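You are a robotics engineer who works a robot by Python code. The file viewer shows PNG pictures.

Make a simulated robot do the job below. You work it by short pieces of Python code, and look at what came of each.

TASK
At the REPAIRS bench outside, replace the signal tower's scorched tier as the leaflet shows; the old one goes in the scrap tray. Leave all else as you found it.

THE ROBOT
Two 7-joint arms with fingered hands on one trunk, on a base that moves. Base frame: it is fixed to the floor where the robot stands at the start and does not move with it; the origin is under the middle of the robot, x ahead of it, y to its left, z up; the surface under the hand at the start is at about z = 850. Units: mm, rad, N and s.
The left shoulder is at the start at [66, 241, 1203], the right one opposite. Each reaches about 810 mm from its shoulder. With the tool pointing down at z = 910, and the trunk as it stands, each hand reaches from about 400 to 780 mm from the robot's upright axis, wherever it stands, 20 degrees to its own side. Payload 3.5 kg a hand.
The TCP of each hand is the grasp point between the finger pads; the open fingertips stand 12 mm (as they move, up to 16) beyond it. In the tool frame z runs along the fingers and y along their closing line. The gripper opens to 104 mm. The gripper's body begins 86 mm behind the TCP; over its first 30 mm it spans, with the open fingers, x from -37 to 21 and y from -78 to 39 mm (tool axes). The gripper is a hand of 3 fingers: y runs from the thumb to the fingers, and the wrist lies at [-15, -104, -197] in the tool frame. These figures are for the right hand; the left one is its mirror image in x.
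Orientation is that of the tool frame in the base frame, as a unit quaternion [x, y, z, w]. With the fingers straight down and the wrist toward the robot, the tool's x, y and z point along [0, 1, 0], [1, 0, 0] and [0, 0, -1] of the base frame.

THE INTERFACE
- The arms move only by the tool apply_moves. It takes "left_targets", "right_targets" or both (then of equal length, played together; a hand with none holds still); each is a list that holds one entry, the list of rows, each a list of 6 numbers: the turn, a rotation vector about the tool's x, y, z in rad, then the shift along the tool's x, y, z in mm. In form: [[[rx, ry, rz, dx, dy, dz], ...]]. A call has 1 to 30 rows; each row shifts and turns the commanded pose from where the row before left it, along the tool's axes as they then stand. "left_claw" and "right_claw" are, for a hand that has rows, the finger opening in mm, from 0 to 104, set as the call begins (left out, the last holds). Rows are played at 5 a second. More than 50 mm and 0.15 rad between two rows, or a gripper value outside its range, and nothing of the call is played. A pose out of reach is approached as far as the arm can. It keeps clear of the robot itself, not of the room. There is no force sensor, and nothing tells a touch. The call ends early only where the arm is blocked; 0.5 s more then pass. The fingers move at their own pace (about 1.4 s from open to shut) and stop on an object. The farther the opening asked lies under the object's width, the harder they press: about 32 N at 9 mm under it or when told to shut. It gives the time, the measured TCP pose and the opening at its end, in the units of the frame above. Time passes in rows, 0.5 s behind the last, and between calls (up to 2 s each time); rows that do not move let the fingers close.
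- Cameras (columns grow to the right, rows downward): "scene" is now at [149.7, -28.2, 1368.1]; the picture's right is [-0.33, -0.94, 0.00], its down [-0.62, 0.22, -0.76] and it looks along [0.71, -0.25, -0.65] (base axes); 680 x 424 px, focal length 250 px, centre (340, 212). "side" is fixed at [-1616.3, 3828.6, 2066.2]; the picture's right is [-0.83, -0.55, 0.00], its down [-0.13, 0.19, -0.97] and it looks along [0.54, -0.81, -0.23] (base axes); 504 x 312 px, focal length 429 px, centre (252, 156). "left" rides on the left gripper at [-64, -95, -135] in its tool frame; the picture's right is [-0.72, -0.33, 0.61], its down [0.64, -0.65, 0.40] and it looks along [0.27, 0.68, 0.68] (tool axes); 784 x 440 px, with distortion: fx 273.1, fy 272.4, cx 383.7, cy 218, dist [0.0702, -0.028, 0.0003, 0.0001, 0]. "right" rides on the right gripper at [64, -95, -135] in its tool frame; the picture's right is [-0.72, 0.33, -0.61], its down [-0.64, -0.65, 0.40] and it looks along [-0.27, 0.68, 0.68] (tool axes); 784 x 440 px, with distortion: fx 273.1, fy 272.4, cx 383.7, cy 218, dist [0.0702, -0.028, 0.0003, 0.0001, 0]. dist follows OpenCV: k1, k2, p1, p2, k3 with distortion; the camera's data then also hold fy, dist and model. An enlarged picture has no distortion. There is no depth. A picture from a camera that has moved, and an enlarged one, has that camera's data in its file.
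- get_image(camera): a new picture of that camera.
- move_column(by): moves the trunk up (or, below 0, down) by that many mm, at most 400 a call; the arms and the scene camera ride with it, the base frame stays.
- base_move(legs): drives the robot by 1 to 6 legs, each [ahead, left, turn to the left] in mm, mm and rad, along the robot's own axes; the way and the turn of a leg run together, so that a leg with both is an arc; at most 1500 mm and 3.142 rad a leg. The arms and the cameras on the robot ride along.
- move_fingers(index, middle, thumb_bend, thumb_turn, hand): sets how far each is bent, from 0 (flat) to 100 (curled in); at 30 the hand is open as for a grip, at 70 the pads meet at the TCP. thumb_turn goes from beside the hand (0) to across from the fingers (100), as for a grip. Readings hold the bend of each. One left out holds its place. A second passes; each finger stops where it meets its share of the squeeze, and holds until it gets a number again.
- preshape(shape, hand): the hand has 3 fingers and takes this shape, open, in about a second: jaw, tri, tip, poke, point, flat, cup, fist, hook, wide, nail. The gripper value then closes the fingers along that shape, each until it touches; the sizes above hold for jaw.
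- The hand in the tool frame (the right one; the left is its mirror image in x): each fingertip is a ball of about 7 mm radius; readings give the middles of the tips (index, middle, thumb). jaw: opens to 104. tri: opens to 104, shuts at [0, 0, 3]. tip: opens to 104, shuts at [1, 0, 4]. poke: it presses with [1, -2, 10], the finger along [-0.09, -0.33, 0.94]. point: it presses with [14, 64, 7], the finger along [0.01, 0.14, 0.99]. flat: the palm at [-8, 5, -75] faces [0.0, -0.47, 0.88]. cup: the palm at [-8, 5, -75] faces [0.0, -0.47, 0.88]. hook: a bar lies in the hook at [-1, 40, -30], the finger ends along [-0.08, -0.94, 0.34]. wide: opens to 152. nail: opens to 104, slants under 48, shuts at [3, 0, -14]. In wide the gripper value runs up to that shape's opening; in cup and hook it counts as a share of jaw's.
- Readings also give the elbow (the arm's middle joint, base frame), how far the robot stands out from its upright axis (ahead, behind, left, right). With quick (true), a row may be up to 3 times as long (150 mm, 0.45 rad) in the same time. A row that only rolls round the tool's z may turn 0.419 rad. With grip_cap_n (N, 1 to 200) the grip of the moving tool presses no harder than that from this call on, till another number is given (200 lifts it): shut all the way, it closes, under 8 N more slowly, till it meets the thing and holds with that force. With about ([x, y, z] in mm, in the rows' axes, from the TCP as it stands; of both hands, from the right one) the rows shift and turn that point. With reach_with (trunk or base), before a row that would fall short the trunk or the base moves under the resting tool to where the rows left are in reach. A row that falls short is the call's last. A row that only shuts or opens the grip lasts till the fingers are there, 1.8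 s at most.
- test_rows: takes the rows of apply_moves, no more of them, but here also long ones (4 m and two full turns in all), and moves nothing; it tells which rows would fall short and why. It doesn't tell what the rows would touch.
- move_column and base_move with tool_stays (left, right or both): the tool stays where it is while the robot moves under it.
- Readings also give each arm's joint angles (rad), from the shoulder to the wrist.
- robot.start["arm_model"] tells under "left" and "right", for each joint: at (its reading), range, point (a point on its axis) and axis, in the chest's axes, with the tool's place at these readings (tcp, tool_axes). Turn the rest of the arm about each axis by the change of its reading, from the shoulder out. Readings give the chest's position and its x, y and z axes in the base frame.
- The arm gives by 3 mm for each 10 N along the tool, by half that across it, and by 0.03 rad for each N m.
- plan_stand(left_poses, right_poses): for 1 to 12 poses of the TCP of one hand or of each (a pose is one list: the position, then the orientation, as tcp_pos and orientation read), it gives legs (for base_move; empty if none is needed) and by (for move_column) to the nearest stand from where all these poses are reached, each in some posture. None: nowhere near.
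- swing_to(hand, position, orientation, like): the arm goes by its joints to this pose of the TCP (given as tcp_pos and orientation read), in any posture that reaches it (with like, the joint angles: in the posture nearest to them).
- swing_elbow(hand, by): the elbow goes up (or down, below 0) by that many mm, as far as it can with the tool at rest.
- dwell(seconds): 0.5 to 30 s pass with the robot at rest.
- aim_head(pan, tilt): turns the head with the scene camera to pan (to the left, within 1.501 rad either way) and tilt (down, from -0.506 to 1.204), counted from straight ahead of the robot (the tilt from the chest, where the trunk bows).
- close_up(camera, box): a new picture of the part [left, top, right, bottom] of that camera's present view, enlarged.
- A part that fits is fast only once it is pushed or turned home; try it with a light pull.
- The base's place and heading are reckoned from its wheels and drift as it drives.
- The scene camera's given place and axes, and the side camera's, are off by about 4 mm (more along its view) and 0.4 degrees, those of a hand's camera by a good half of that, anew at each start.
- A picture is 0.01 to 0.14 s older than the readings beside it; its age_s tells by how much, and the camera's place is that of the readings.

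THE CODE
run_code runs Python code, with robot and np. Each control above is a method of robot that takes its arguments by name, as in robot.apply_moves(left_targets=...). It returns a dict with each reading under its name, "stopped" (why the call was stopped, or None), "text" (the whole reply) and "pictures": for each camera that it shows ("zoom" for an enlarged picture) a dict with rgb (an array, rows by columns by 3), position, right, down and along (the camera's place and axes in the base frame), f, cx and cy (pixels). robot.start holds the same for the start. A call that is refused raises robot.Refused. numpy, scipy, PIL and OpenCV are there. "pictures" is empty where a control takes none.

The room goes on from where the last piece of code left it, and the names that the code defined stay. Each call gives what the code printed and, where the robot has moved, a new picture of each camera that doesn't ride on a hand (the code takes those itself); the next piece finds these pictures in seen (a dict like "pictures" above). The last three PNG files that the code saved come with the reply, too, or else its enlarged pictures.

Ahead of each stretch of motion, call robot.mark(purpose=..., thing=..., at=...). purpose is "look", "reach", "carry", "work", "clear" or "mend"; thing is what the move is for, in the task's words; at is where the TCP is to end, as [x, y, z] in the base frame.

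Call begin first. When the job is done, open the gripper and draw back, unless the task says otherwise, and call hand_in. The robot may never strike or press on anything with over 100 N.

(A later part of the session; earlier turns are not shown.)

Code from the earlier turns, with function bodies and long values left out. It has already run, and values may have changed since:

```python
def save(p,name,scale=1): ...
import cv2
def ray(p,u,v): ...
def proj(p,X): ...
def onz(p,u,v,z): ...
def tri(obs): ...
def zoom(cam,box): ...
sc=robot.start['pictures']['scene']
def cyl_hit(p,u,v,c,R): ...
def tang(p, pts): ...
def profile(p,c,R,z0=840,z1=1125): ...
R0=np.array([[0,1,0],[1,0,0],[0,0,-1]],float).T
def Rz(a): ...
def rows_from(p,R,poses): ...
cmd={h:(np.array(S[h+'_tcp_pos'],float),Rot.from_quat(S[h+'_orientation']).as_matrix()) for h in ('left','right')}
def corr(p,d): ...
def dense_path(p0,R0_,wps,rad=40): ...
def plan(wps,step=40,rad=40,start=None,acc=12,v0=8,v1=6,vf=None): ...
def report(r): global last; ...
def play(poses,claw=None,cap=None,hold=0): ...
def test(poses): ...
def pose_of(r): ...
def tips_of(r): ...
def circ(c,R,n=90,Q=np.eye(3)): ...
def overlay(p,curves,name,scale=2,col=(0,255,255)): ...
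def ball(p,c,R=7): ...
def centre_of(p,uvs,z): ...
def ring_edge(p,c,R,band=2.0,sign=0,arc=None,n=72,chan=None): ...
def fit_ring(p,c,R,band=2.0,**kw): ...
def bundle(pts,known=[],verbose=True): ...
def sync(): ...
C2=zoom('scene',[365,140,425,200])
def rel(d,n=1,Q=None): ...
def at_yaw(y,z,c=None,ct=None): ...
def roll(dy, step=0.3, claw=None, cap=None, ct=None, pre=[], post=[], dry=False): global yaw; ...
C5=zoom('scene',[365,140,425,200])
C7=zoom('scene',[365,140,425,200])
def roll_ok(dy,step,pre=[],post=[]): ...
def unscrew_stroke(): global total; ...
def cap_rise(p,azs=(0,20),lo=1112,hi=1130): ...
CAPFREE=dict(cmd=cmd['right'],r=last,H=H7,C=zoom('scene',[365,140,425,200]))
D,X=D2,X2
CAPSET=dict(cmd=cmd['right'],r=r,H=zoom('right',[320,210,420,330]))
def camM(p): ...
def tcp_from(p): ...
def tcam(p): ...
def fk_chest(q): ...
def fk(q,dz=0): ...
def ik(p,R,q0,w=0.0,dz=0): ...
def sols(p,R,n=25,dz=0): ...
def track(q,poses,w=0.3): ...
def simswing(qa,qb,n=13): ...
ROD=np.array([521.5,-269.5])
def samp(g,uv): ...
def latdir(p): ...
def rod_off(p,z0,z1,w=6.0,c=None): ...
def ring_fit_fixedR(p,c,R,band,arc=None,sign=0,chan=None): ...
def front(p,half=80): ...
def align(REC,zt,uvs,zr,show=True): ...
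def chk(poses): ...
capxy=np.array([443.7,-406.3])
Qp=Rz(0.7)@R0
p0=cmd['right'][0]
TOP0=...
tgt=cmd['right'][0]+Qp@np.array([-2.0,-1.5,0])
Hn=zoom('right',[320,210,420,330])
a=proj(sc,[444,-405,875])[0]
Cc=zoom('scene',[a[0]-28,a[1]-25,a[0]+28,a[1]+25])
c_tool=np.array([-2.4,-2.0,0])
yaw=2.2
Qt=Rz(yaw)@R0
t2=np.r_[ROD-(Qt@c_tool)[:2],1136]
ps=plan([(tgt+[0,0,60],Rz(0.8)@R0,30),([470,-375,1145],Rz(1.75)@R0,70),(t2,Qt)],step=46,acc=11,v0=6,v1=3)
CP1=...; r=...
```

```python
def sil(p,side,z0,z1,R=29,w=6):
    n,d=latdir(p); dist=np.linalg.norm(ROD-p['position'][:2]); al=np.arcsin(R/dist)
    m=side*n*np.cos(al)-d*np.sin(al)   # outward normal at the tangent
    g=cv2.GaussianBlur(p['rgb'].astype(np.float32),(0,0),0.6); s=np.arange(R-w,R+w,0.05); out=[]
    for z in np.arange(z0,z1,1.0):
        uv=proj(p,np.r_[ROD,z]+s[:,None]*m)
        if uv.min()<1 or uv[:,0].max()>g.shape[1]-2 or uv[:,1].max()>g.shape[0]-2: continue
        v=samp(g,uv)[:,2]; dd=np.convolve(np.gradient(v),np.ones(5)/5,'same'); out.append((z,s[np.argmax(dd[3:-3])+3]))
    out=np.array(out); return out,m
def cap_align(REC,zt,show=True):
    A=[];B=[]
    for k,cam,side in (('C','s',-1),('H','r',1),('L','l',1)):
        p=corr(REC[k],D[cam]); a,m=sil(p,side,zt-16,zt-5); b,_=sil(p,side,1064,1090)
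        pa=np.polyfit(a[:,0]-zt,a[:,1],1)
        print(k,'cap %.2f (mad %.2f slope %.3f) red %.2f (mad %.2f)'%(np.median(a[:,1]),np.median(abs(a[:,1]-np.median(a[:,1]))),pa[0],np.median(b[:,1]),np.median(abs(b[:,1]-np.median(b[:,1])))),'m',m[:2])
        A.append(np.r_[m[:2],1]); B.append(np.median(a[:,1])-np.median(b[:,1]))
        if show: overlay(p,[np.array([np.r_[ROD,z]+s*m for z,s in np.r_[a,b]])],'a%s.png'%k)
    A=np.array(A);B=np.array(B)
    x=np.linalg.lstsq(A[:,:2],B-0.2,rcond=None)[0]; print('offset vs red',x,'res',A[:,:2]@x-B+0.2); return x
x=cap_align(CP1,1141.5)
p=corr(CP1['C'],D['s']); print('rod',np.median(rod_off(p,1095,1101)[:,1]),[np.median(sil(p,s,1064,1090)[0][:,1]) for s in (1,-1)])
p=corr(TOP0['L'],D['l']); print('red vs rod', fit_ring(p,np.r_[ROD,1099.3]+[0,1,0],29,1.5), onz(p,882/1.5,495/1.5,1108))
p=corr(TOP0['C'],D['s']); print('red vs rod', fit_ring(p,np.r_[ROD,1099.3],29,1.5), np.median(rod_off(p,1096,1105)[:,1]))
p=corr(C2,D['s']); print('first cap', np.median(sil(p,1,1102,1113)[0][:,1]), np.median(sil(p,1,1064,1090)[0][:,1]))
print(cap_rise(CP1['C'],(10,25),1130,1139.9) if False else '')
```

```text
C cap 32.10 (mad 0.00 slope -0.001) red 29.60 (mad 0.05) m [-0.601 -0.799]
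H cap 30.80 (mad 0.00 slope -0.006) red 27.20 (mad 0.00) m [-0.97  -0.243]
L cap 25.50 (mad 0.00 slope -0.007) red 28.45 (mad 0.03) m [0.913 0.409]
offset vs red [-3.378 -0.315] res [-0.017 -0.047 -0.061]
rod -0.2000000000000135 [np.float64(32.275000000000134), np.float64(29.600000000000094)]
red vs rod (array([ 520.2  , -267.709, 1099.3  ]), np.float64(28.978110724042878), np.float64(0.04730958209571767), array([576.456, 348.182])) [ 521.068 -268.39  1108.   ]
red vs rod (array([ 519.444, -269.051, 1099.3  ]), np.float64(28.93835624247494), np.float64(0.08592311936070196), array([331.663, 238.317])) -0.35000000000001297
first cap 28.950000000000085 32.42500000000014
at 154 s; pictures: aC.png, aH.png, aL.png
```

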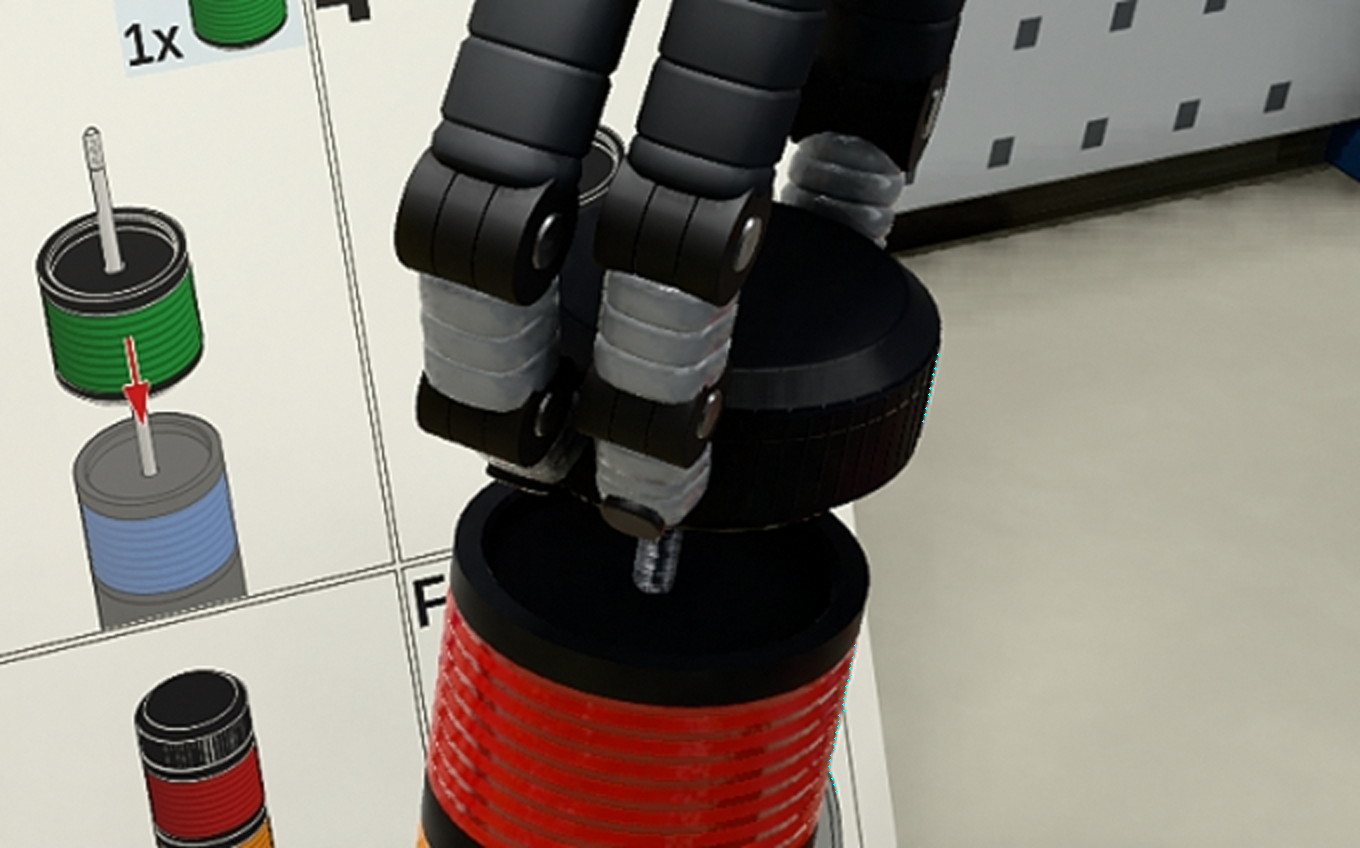

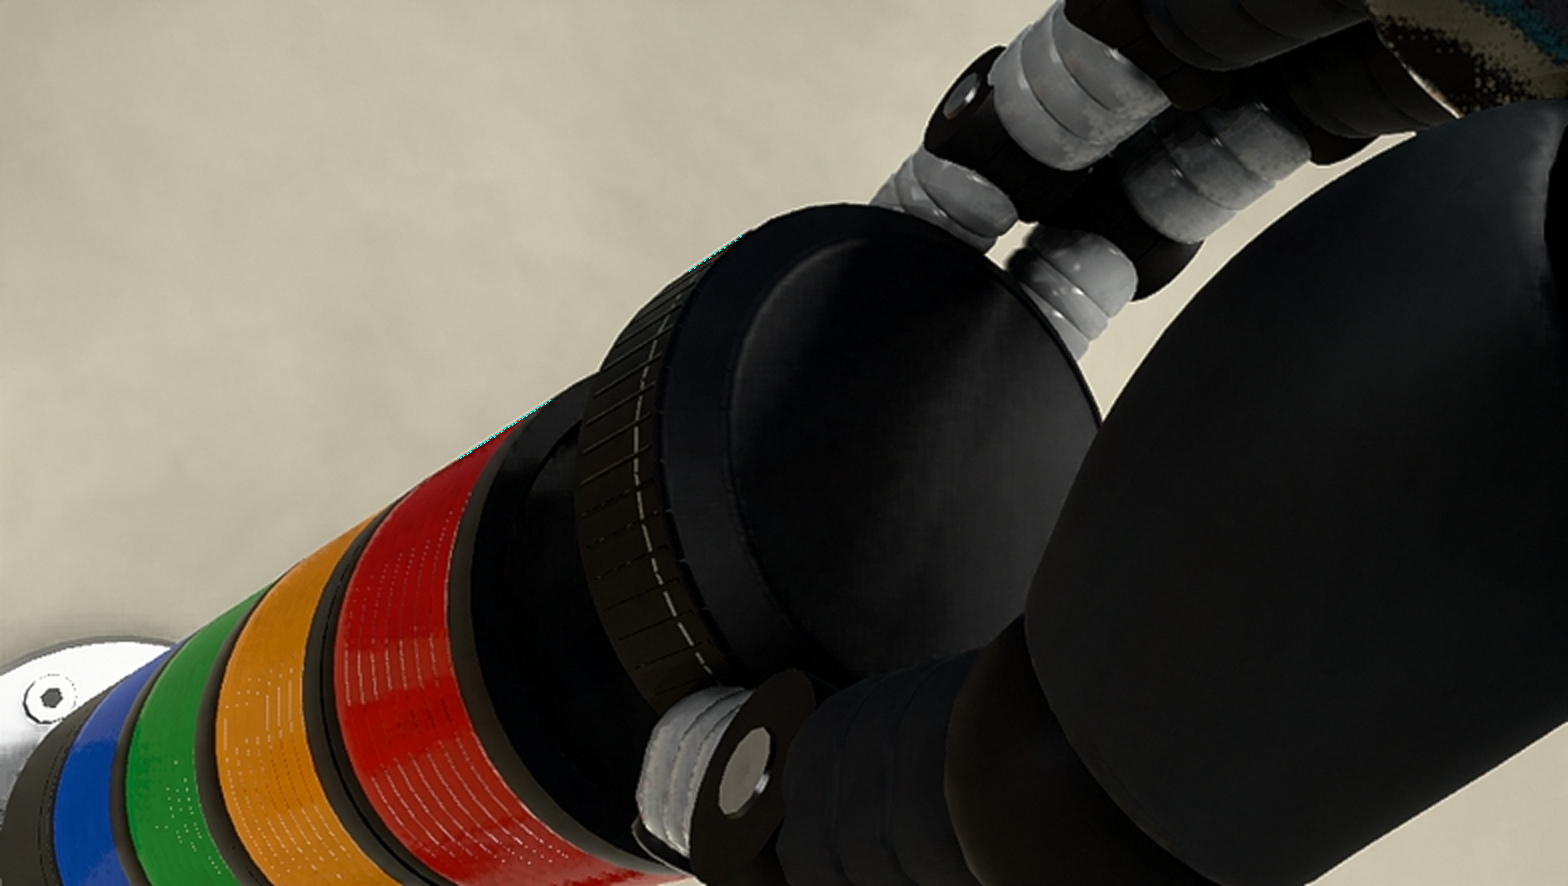

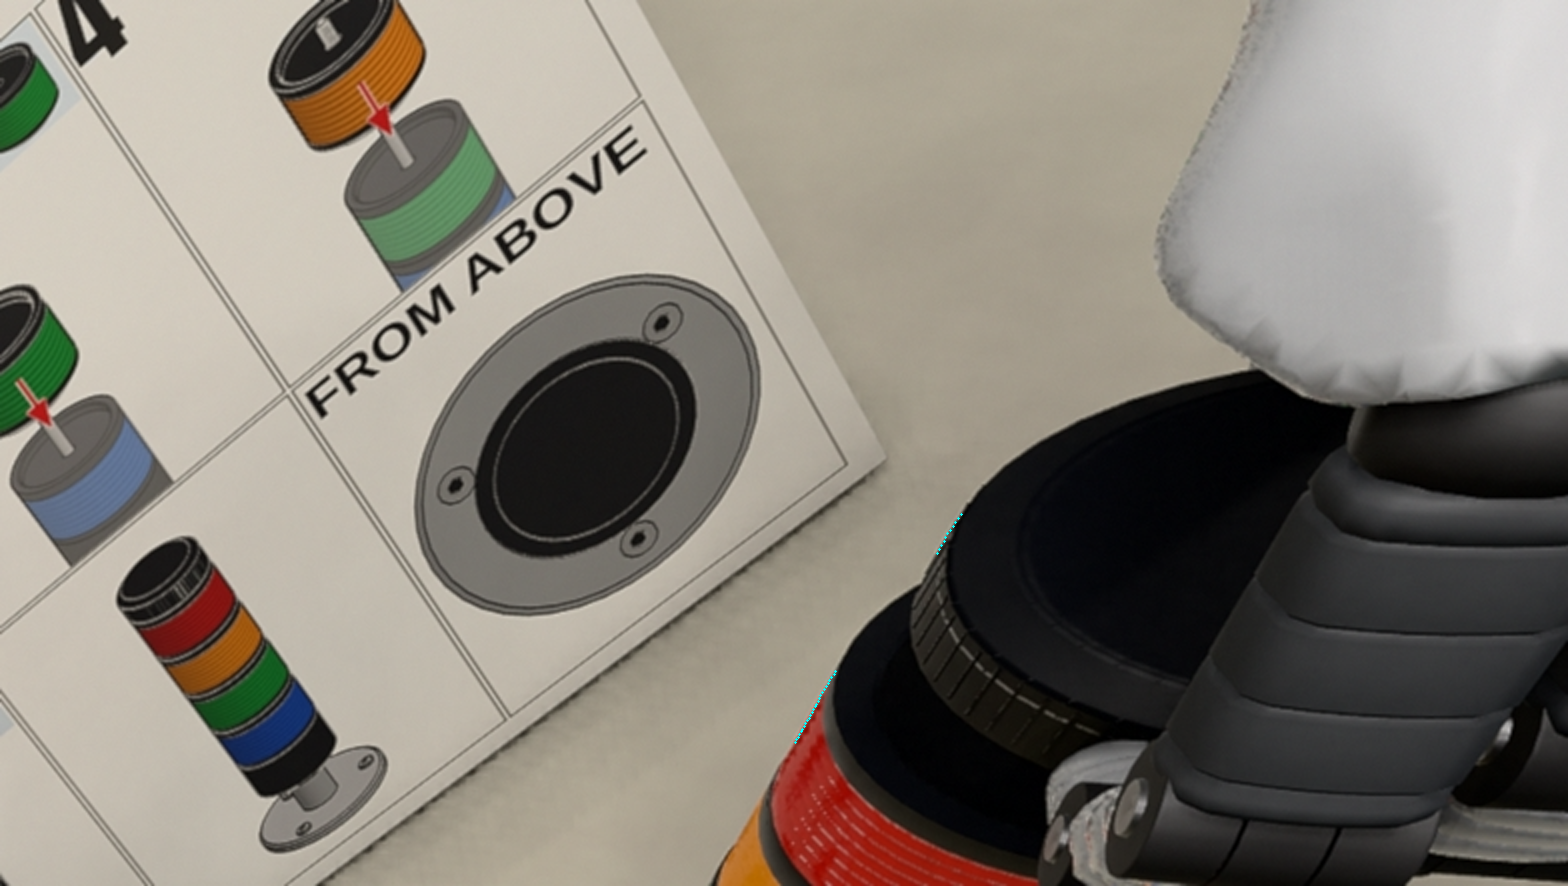

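```python
p0,Qt=cmd['right']
r=play([(p0+[2.5,0.1,-2],Qt),(p0+[3.8,0.2,-4.5],Qt),(p0+[3.8,0.2,-7],Qt)])
CP2=dict(cmd=cmd['right'],r=r,C=zoom('scene',[365,135,425,195]),L=zoom('left',[700,60,784,220]),H=zoom('right',[300,200,420,340]))
x=cap_align(CP2,1134.5)
def cap_h(p,azs=(8,26),lo=1112,hi=1139):
    p=corr(p,D['s']); c=ROD; o=p['position'][:2]; a0=np.arctan2(*(o-c)[::-1])
    g=p['rgb'].astype(np.float32); prof=[]; zs=np.arange(1084,1145,0.1)
    for a in np.radians(np.arange(azs[0],azs[-1],1.0)):
        d=np.array([np.cos(a0+a),np.sin(a0+a)])
        prof.append(samp(g,proj(p,np.c_[np.tile(c+d*29.3,(len(zs),1)),zs])))
    m=np.mean(prof,0); red=np.gradient(m[:,0]); i=np.argmin(red[:150]); a,b_=int((lo-1084)*10),int((hi-1084)*10)
    b=np.gradient(np.convolve(m[:,2],np.ones(5)/5,'same')); j=np.argmax(b[a:b_])+a
    w=np.clip(b[j-6:j+7],0,None); w2=np.clip(-red[i-6:i+7],0,None)
    zr=(zs[i-6:i+7]*w2).sum()/w2.sum(); zc=(zs[j-6:j+7]*w).sum()/w.sum()
    return np.round([zr,zc,zc-zr],2)
print(cap_h(C2),cap_h(C5),cap_h(C7),cap_h(CAPFREE['C']),cap_h(CP2['C']))
```

```text
t 154.6 stop None tcp [ 520.  -270.4 1130. ] err [-2.183 -1.305  1.   ] roterr(base) [ 0.002  0.001 -0.005] w 46.0
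  tips [[5.6, 30.8, 3.7], [-10.9, 29.6, 4.0], [0.4, -34.3, 3.1]] bend [52.0, 52.0, 55.0, 100.0] q [1.861, 0.592, -1.415, 0.843, 2.176, -2.012, -1.7] elbow [328.1, -383.5, 1252.6] base [-3.7, 2.0, -0.002] chest [44.7, 0.5, 1207.1]
C cap 30.80 (mad 0.00 slope 0.003) red 29.65 (mad 0.08) m [-0.601 -0.799]
H cap 27.50 (mad 0.00 slope -0.000) red 27.15 (mad 0.00) m [-0.964 -0.267]
L cap 28.35 (mad 0.00 slope -0.004) red 28.45 (mad 0.05) m [0.912 0.41 ]
offset vs red [ 0.25  -1.366] res [-0.008 -0.026 -0.033]
[1092.6  1115.26   22.67] [1092.63 1115.57   22.94] [1092.69 1116.1    23.41] [1092.69 1121.32   28.63] [1092.15 1133.29   41.14]
at 155 s; pictures: scene, side, aC.png, aH.png, aL.png
```

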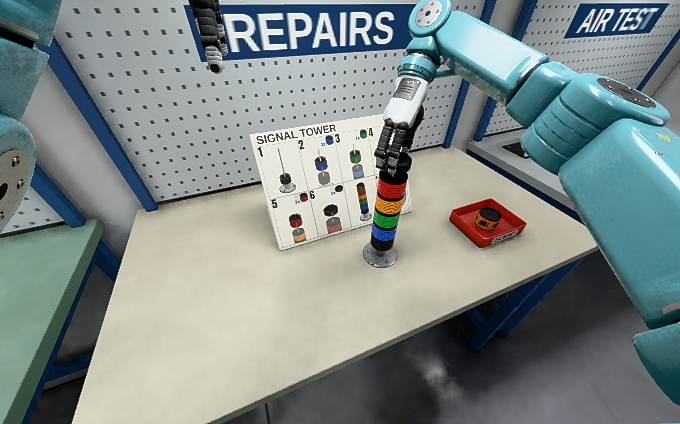

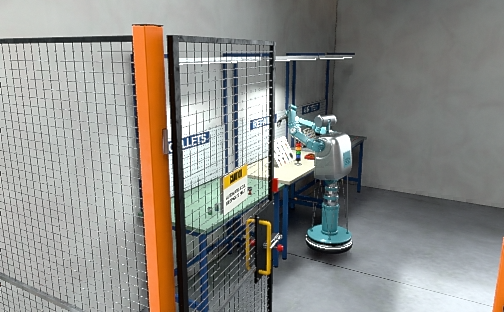

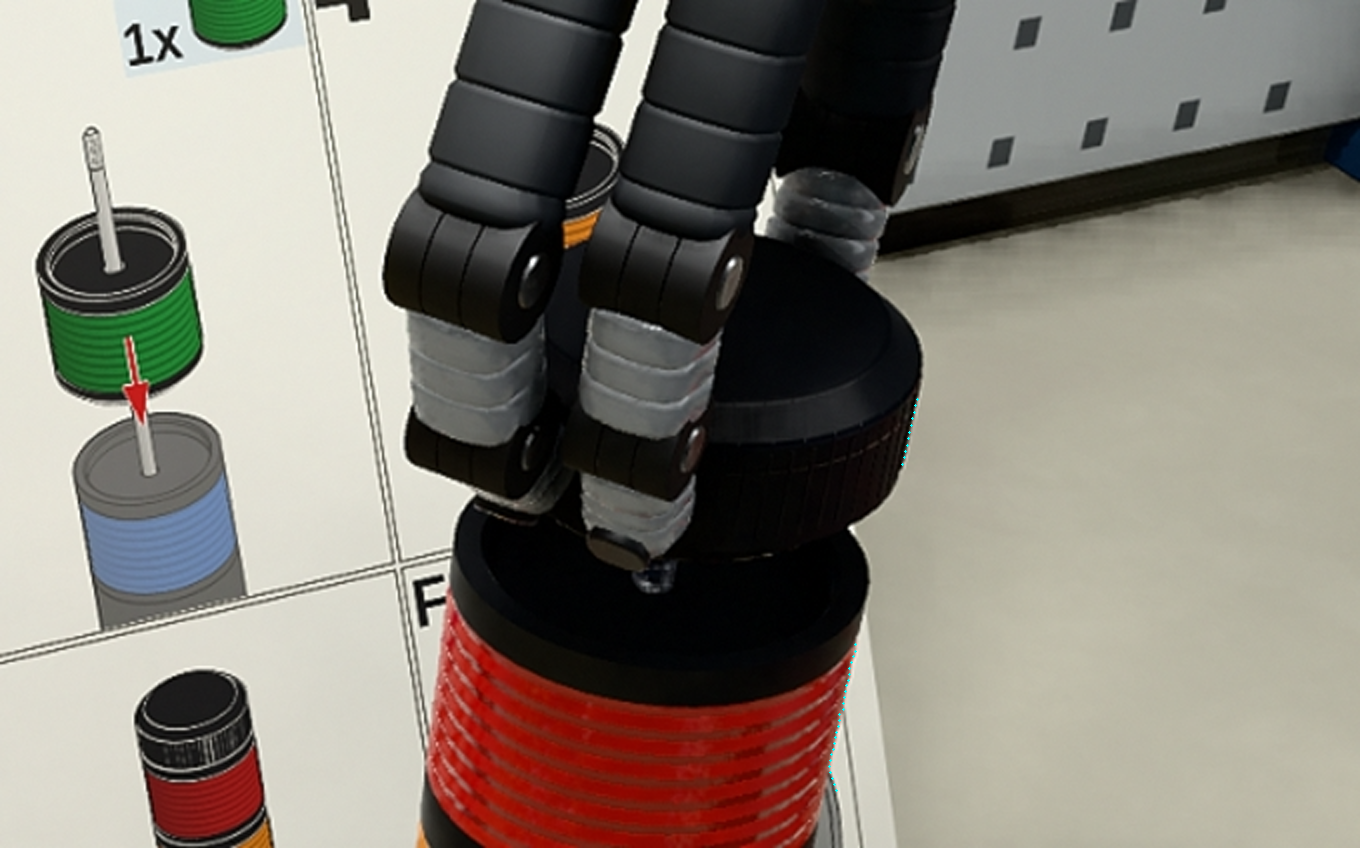

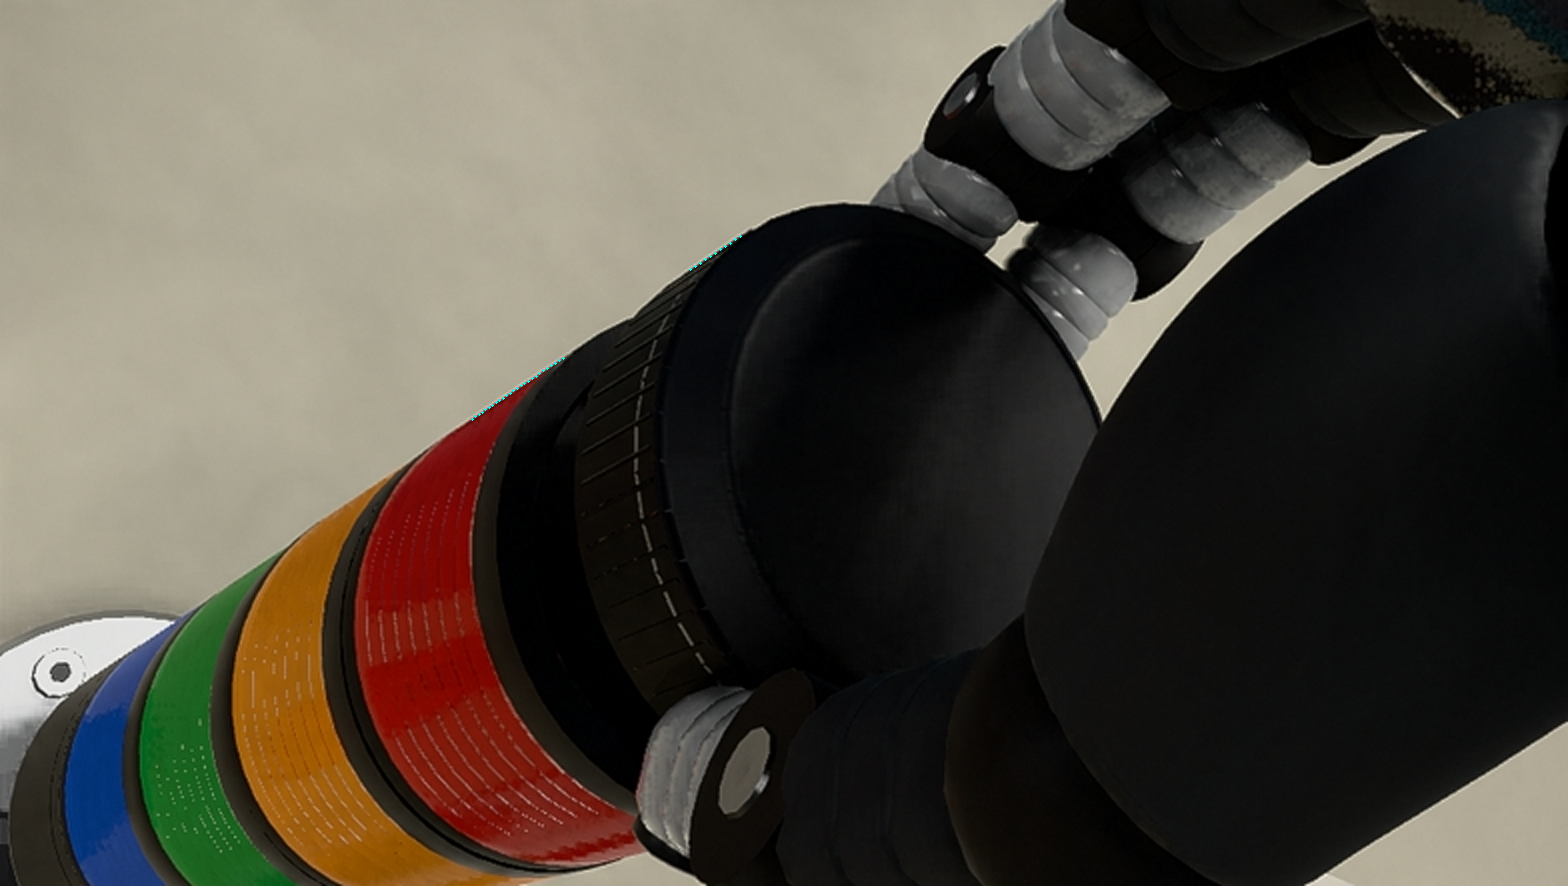

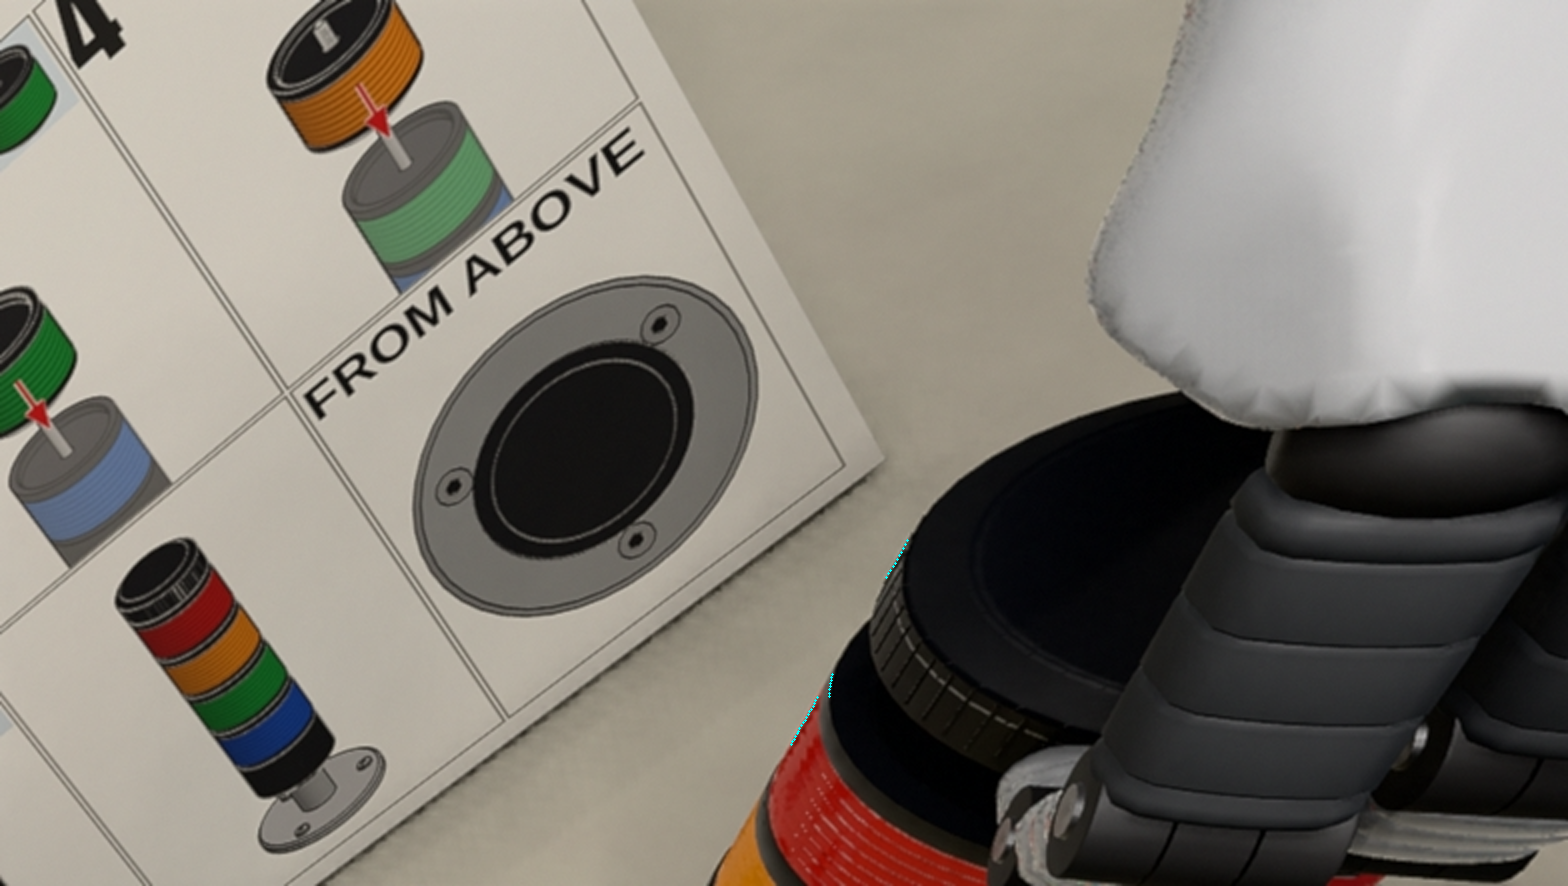

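```python
p0,Qt=cmd['right']; p1=p0+[0.0,1.2,0]
robot.mark(purpose='carry',thing='tower cap',at=list(p1-[0,0,16]))
r=play([(p1-[0,0,dz],Qt) for dz in (1.5,4,7,10,13,15,16.2)])
CP3=dict(cmd=cmd['right'],r=r,C=zoom('scene',[365,140,425,200]),L=zoom('left',[700,60,784,220]),H=zoom('right',[300,200,420,340]))
h=cap_h(CP3['C']); print(h,'rise',h[1]-1115.26,h[2]-22.67)
x=cap_align(CP3,h[1]+2.7)
```

```text
t 156.2 stop None tcp [ 521.4 -269.1 1113.3] err [-0.783 -1.205  0.5  ] roterr(base) [ 0.     0.    -0.003] w 46.1
  tips [[5.6, 30.8, 3.7], [-10.9, 29.6, 4.0], [0.4, -34.3, 3.1]] bend [52.0, 52.0, 54.0, 100.0] q [1.831, 0.602, -1.41, 0.867, 2.164, -1.986, -1.705] elbow [324.8, -388.3, 1242.8] base [-3.7, 2.0, -0.002] chest [44.4, 0.3, 1207.1]
[1092.31 1119.39   27.08] rise 4.130000000000109 4.409999999999997
C cap 29.55 (mad 0.00 slope 0.002) red 29.65 (mad 0.10) m [-0.6 -0.8]
H cap 26.55 (mad 0.00 slope -0.002) red 27.08 (mad 0.03) m [-0.96  -0.278]
L cap 29.40 (mad 0.05 slope -0.012) red 28.45 (mad 0.03) m [0.911 0.412]
offset vs red [ 0.881 -0.269] res [-0.014 -0.046 -0.058]
at 156 s; pictures: scene, side, aC.png, aH.png, aL.png
```

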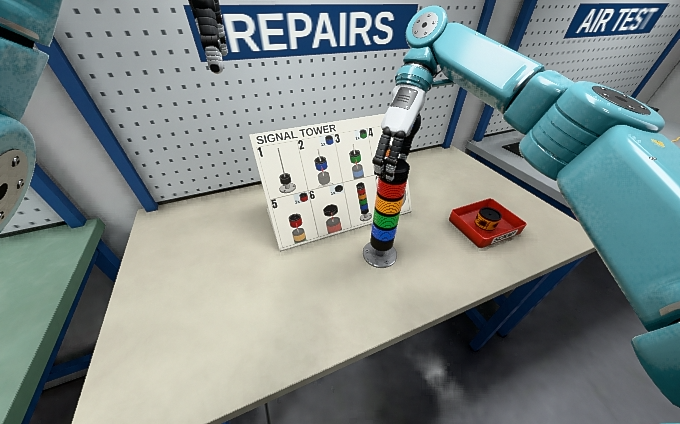

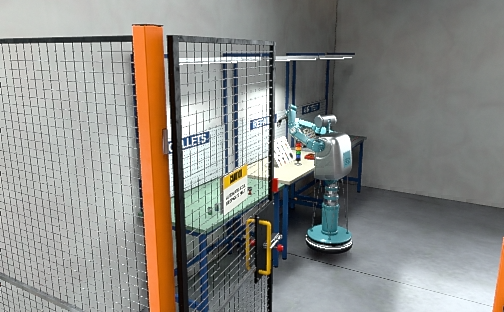

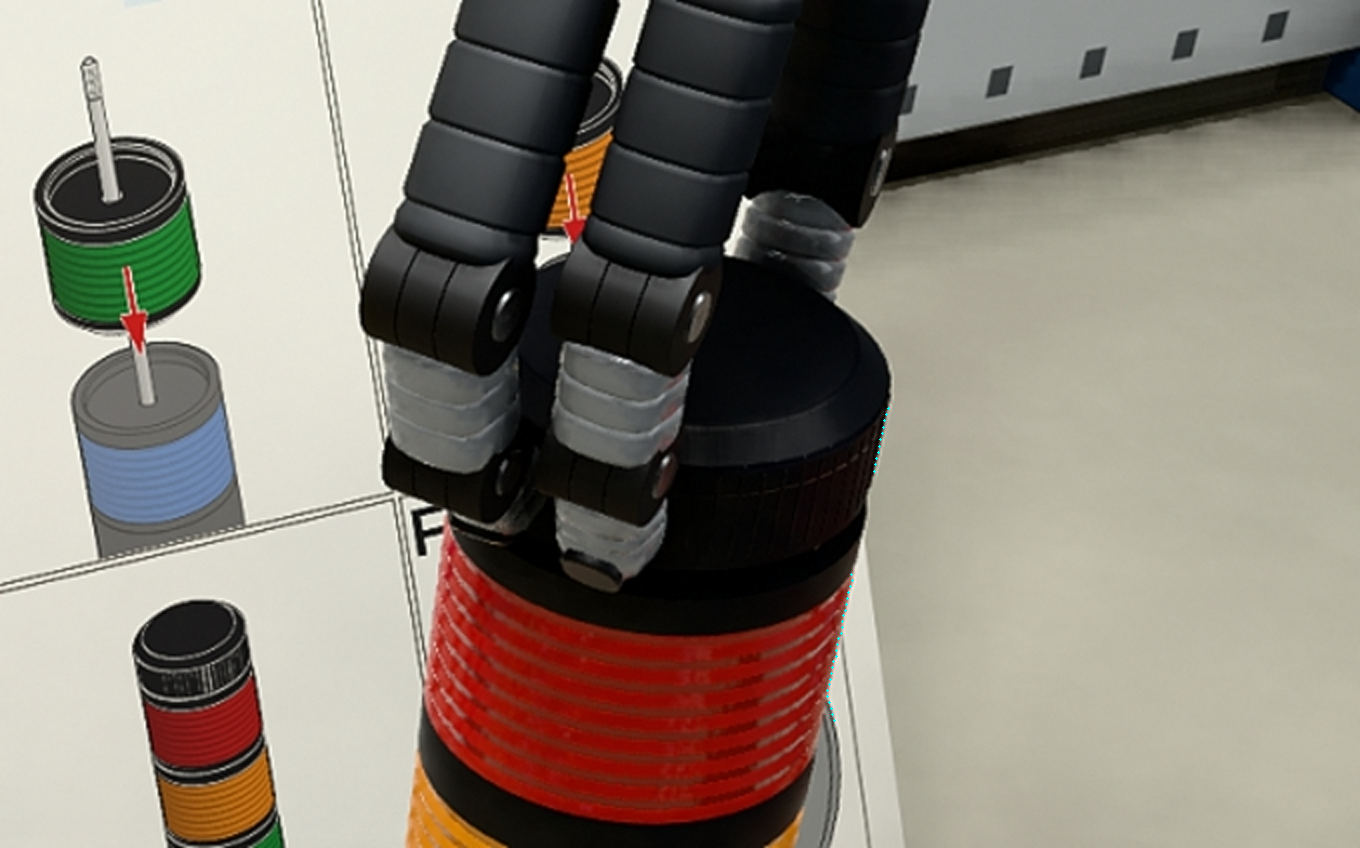

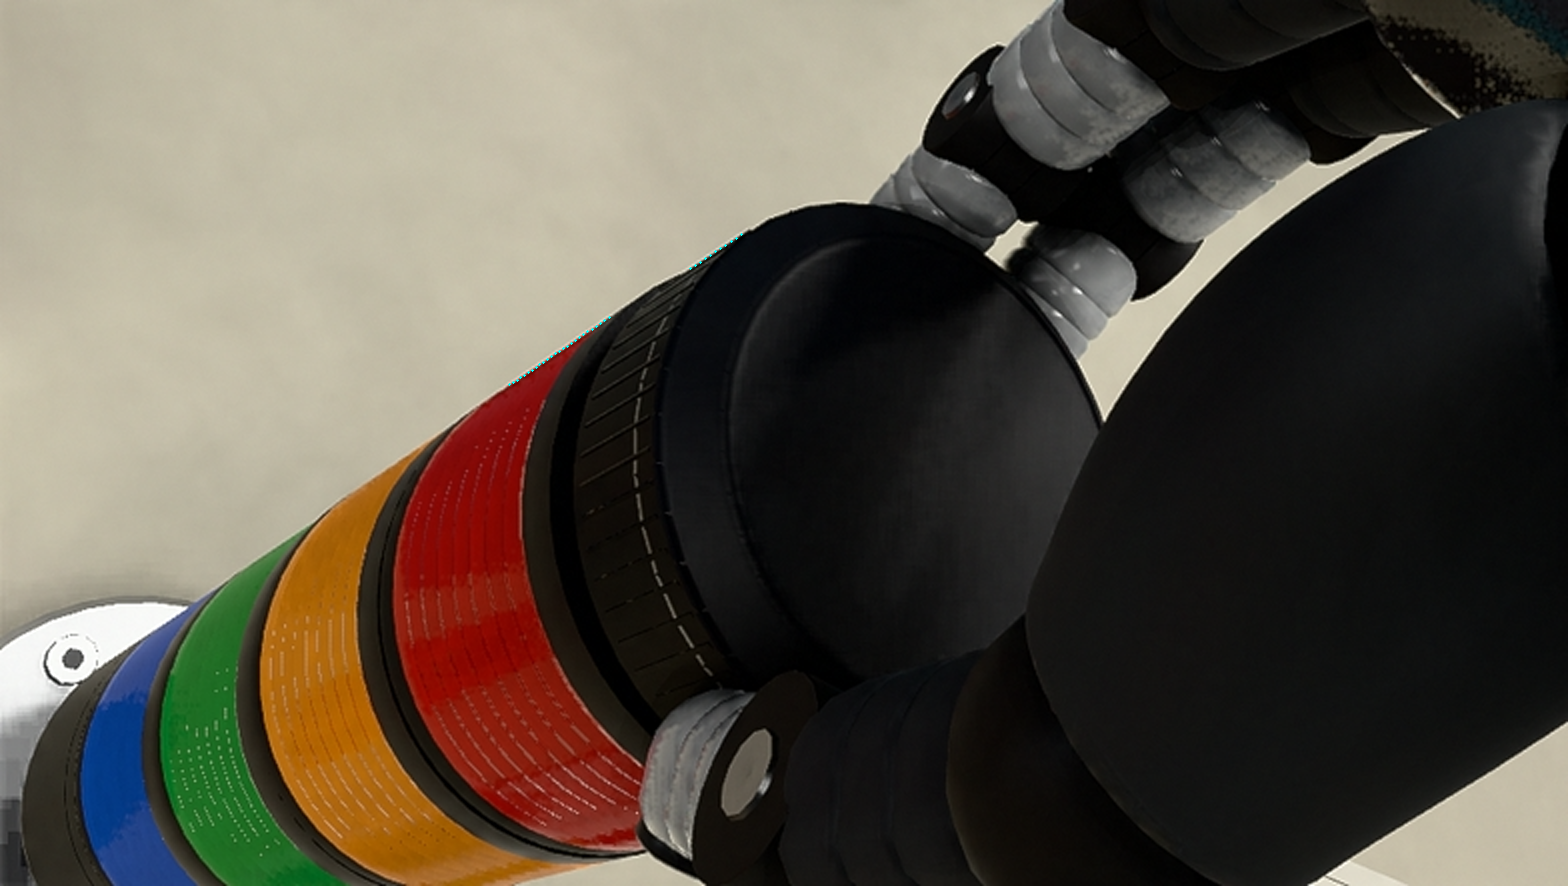

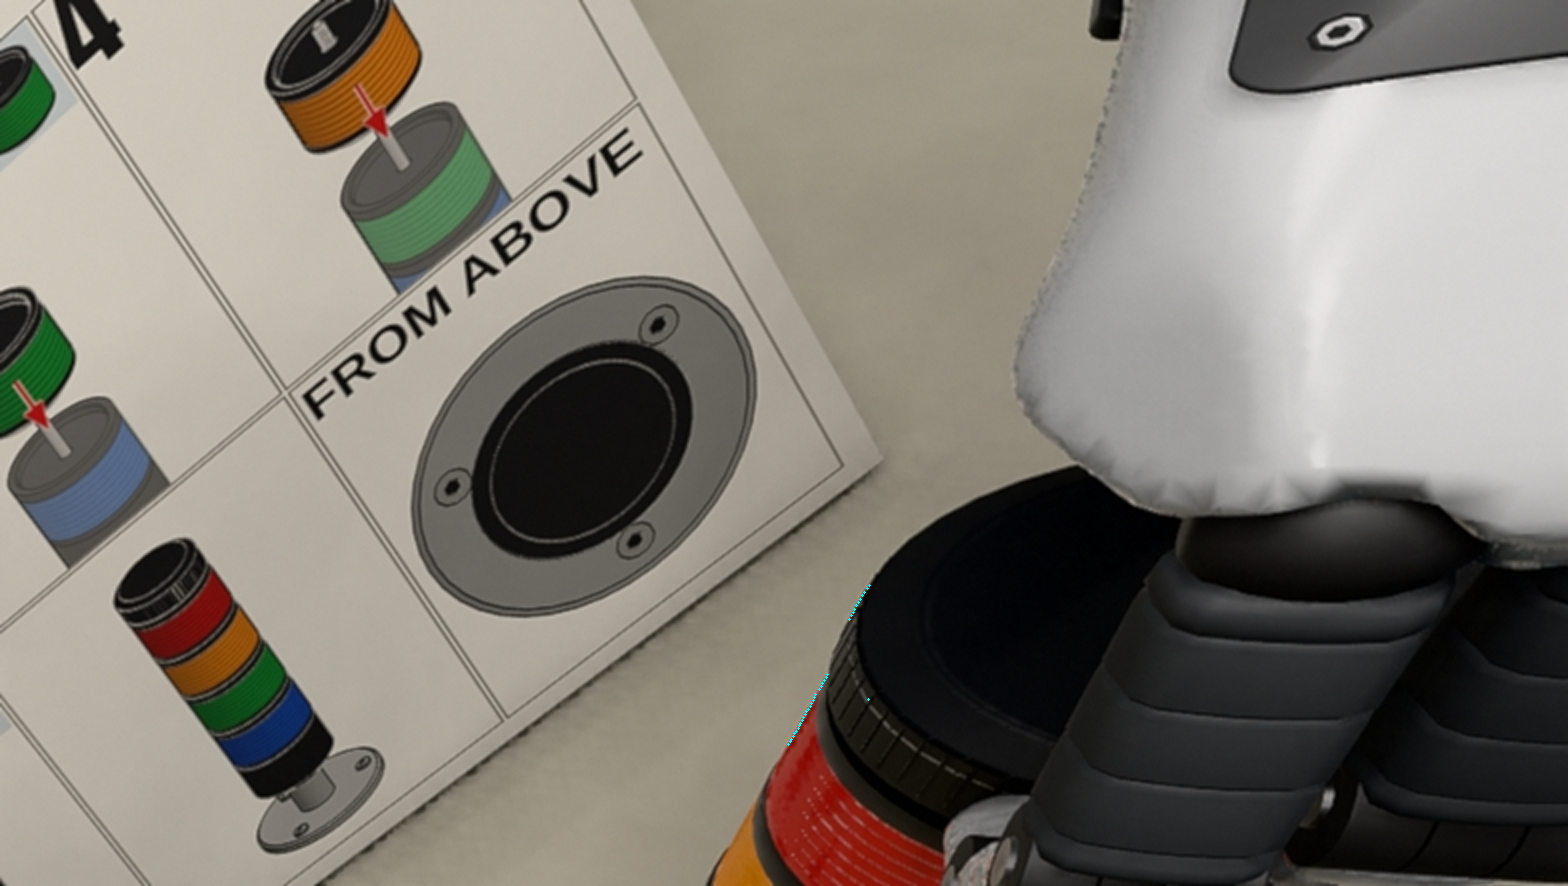

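```python
AX_HI=(cmd['right'][0]+cmd['right'][1]@c_tool)[:2].copy(); AX_LO=np.array([522.0,-270.0]); print(AX_HI)
def stroke_rows(y0,y1,dz=0.0,pre=0,step=0.36,blend=(2.2,0.9),dz_pre=0.0):
    # rows about the cap's axis; the axis is blended between its measured places at high and at low turn
    def ax(y): t=np.clip((y-blend[1])/(blend[0]-blend[1]),0,1); return AX_LO+(AX_HI-AX_LO)*t
    p,Q=cmd['right']; c=p+Q@c_tool; rows=[[0.0]*6]*pre; y=y0; s=np.sign(y1-y0); z=c[2]
    if dz_pre: rows.append([0,0,0,0,0,-dz_pre]); c=c+[0,0,dz_pre]; z=c[2]
    ys=[]; 
    while abs(y1-y)>1e-6:
        nxt=y+s*min(abs(y1-y),0.145)
        if np.linalg.norm(ax(nxt)-ax(y))<1e-6:
            lim=abs(y1-y) if s<0 else min(abs(y1-y),blend[1]-y)
            st=step if (len(ys)>0 and abs(y1-y)>step*1.3) else step*0.55
            nxt=y+s*min(max(lim,1e-3),st,abs(y1-y))
        ys.append(nxt); y=nxt
    shifty=[i for i,(a,b) in enumerate(zip([y0]+ys[:-1],ys)) if np.linalg.norm(ax(a)-ax(b))>1e-6]
    y=y0
    for i,n in enumerate(ys):
        c2=c.copy()
        if i in shifty: c2[:2]=ax(n); c2[2]=c[2]+dz/len(shifty)
        d=Q.T@(c2-c); rows.append([0,0,-float(n-y),*map(float,d)] if i in shifty else [0,0,-float(n-y),0,0,0]); Q=Rz(n-y)@Q; c=c2; y=n
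    return rows,(c-Q@c_tool,Q)
def run_rows(rows,end,y1,claw=None,cap=None):
    global yaw
    kw=dict(right_targets=[rows],about=list(map(float,c_tool)))
    t=robot.test_rows(**kw)['text']
    if not t.startswith('every'): print(t); return None
    if claw is not None: kw['right_claw']=claw
    if cap is not None: kw['grip_cap_n']=cap
    r=robot.apply_moves(**kw); cmd['right']=end; yaw=y1; report(r)
    if r['stopped']: print(r['text'])
    return r
rows,end=stroke_rows(2.2,-2.0,dz=-0.5); print(len(rows),np.round(rows,2)[:,2:].tolist(),end[0])
robot.mark(purpose='work',thing='tower cap',at=list(end[0]))
r=run_rows(rows,end,-2.0)
if r:
    CS=dict(C=zoom('scene',[365,140,425,200]),H=zoom('right',[300,200,420,340])); save(CS['C'],'z1.png',2); save(CS['H'],'z2.png',2)
    for az in ((-25,-5),(-10,10),(8,26)): print(cap_h(CS['C'],az),cap_h(C2,az))
```

```text
[ 525.3 -268.1]
18 [[0.15, 0.42, 0.05, 0.06], [0.15, 0.42, -0.02, 0.06], [0.15, 0.42, -0.08, 0.06], [0.15, 0.4, -0.14, 0.06], [0.15, 0.38, -0.19, 0.06], [0.15, 0.35, -0.25, 0.06], [0.15, 0.31, -0.29, 0.06], [0.15, 0.26, -0.33, 0.06], [0.15, 0.2, -0.36, 0.06], [0.36, 0.0, 0.0, 0.0], [0.36, 0.0, 0.0, 0.0], [0.36, 0.0, 0.0, 0.0], [0.36, 0.0, 0.0, 0.0], [0.36, 0.0, 0.0, 0.0], [0.36, 0.0, 0.0, 0.0], [0.36, 0.0, 0.0, 0.0], [0.2, 0.0, 0.0, 0.0], [0.18, 0.0, 0.0, 0.0]] [ 523.35  -272.817 1112.3  ]
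t 160.3 stop None tcp [ 523.5 -269.9 1113. ] err [0.15  2.917 0.7  ] roterr(base) [-0.    -0.002  0.002] w 45.5
  tips [[6.2, 29.9, 4.0], [-10.9, 29.6, 4.0], [0.4, -34.3, 3.1]] bend [52.0, 53.0, 55.0, 99.0] q [2.246, 0.37, -2.169, 1.26, 1.88, -1.983, 2.642] elbow [323.4, -328.5, 1339.5] base [-3.7, 2.1, -0.002] chest [45.1, 1.0, 1205.0]
[1092.58 1118.74   26.16] [1092.77 1115.3    22.53]
[1092.44 1118.68   26.25] [1092.69 1115.28   22.59]
[1092.27 1118.68   26.41] [1092.6  1115.26   22.67]
at 160 s; pictures: scene, side, z1.png, z2.png
```

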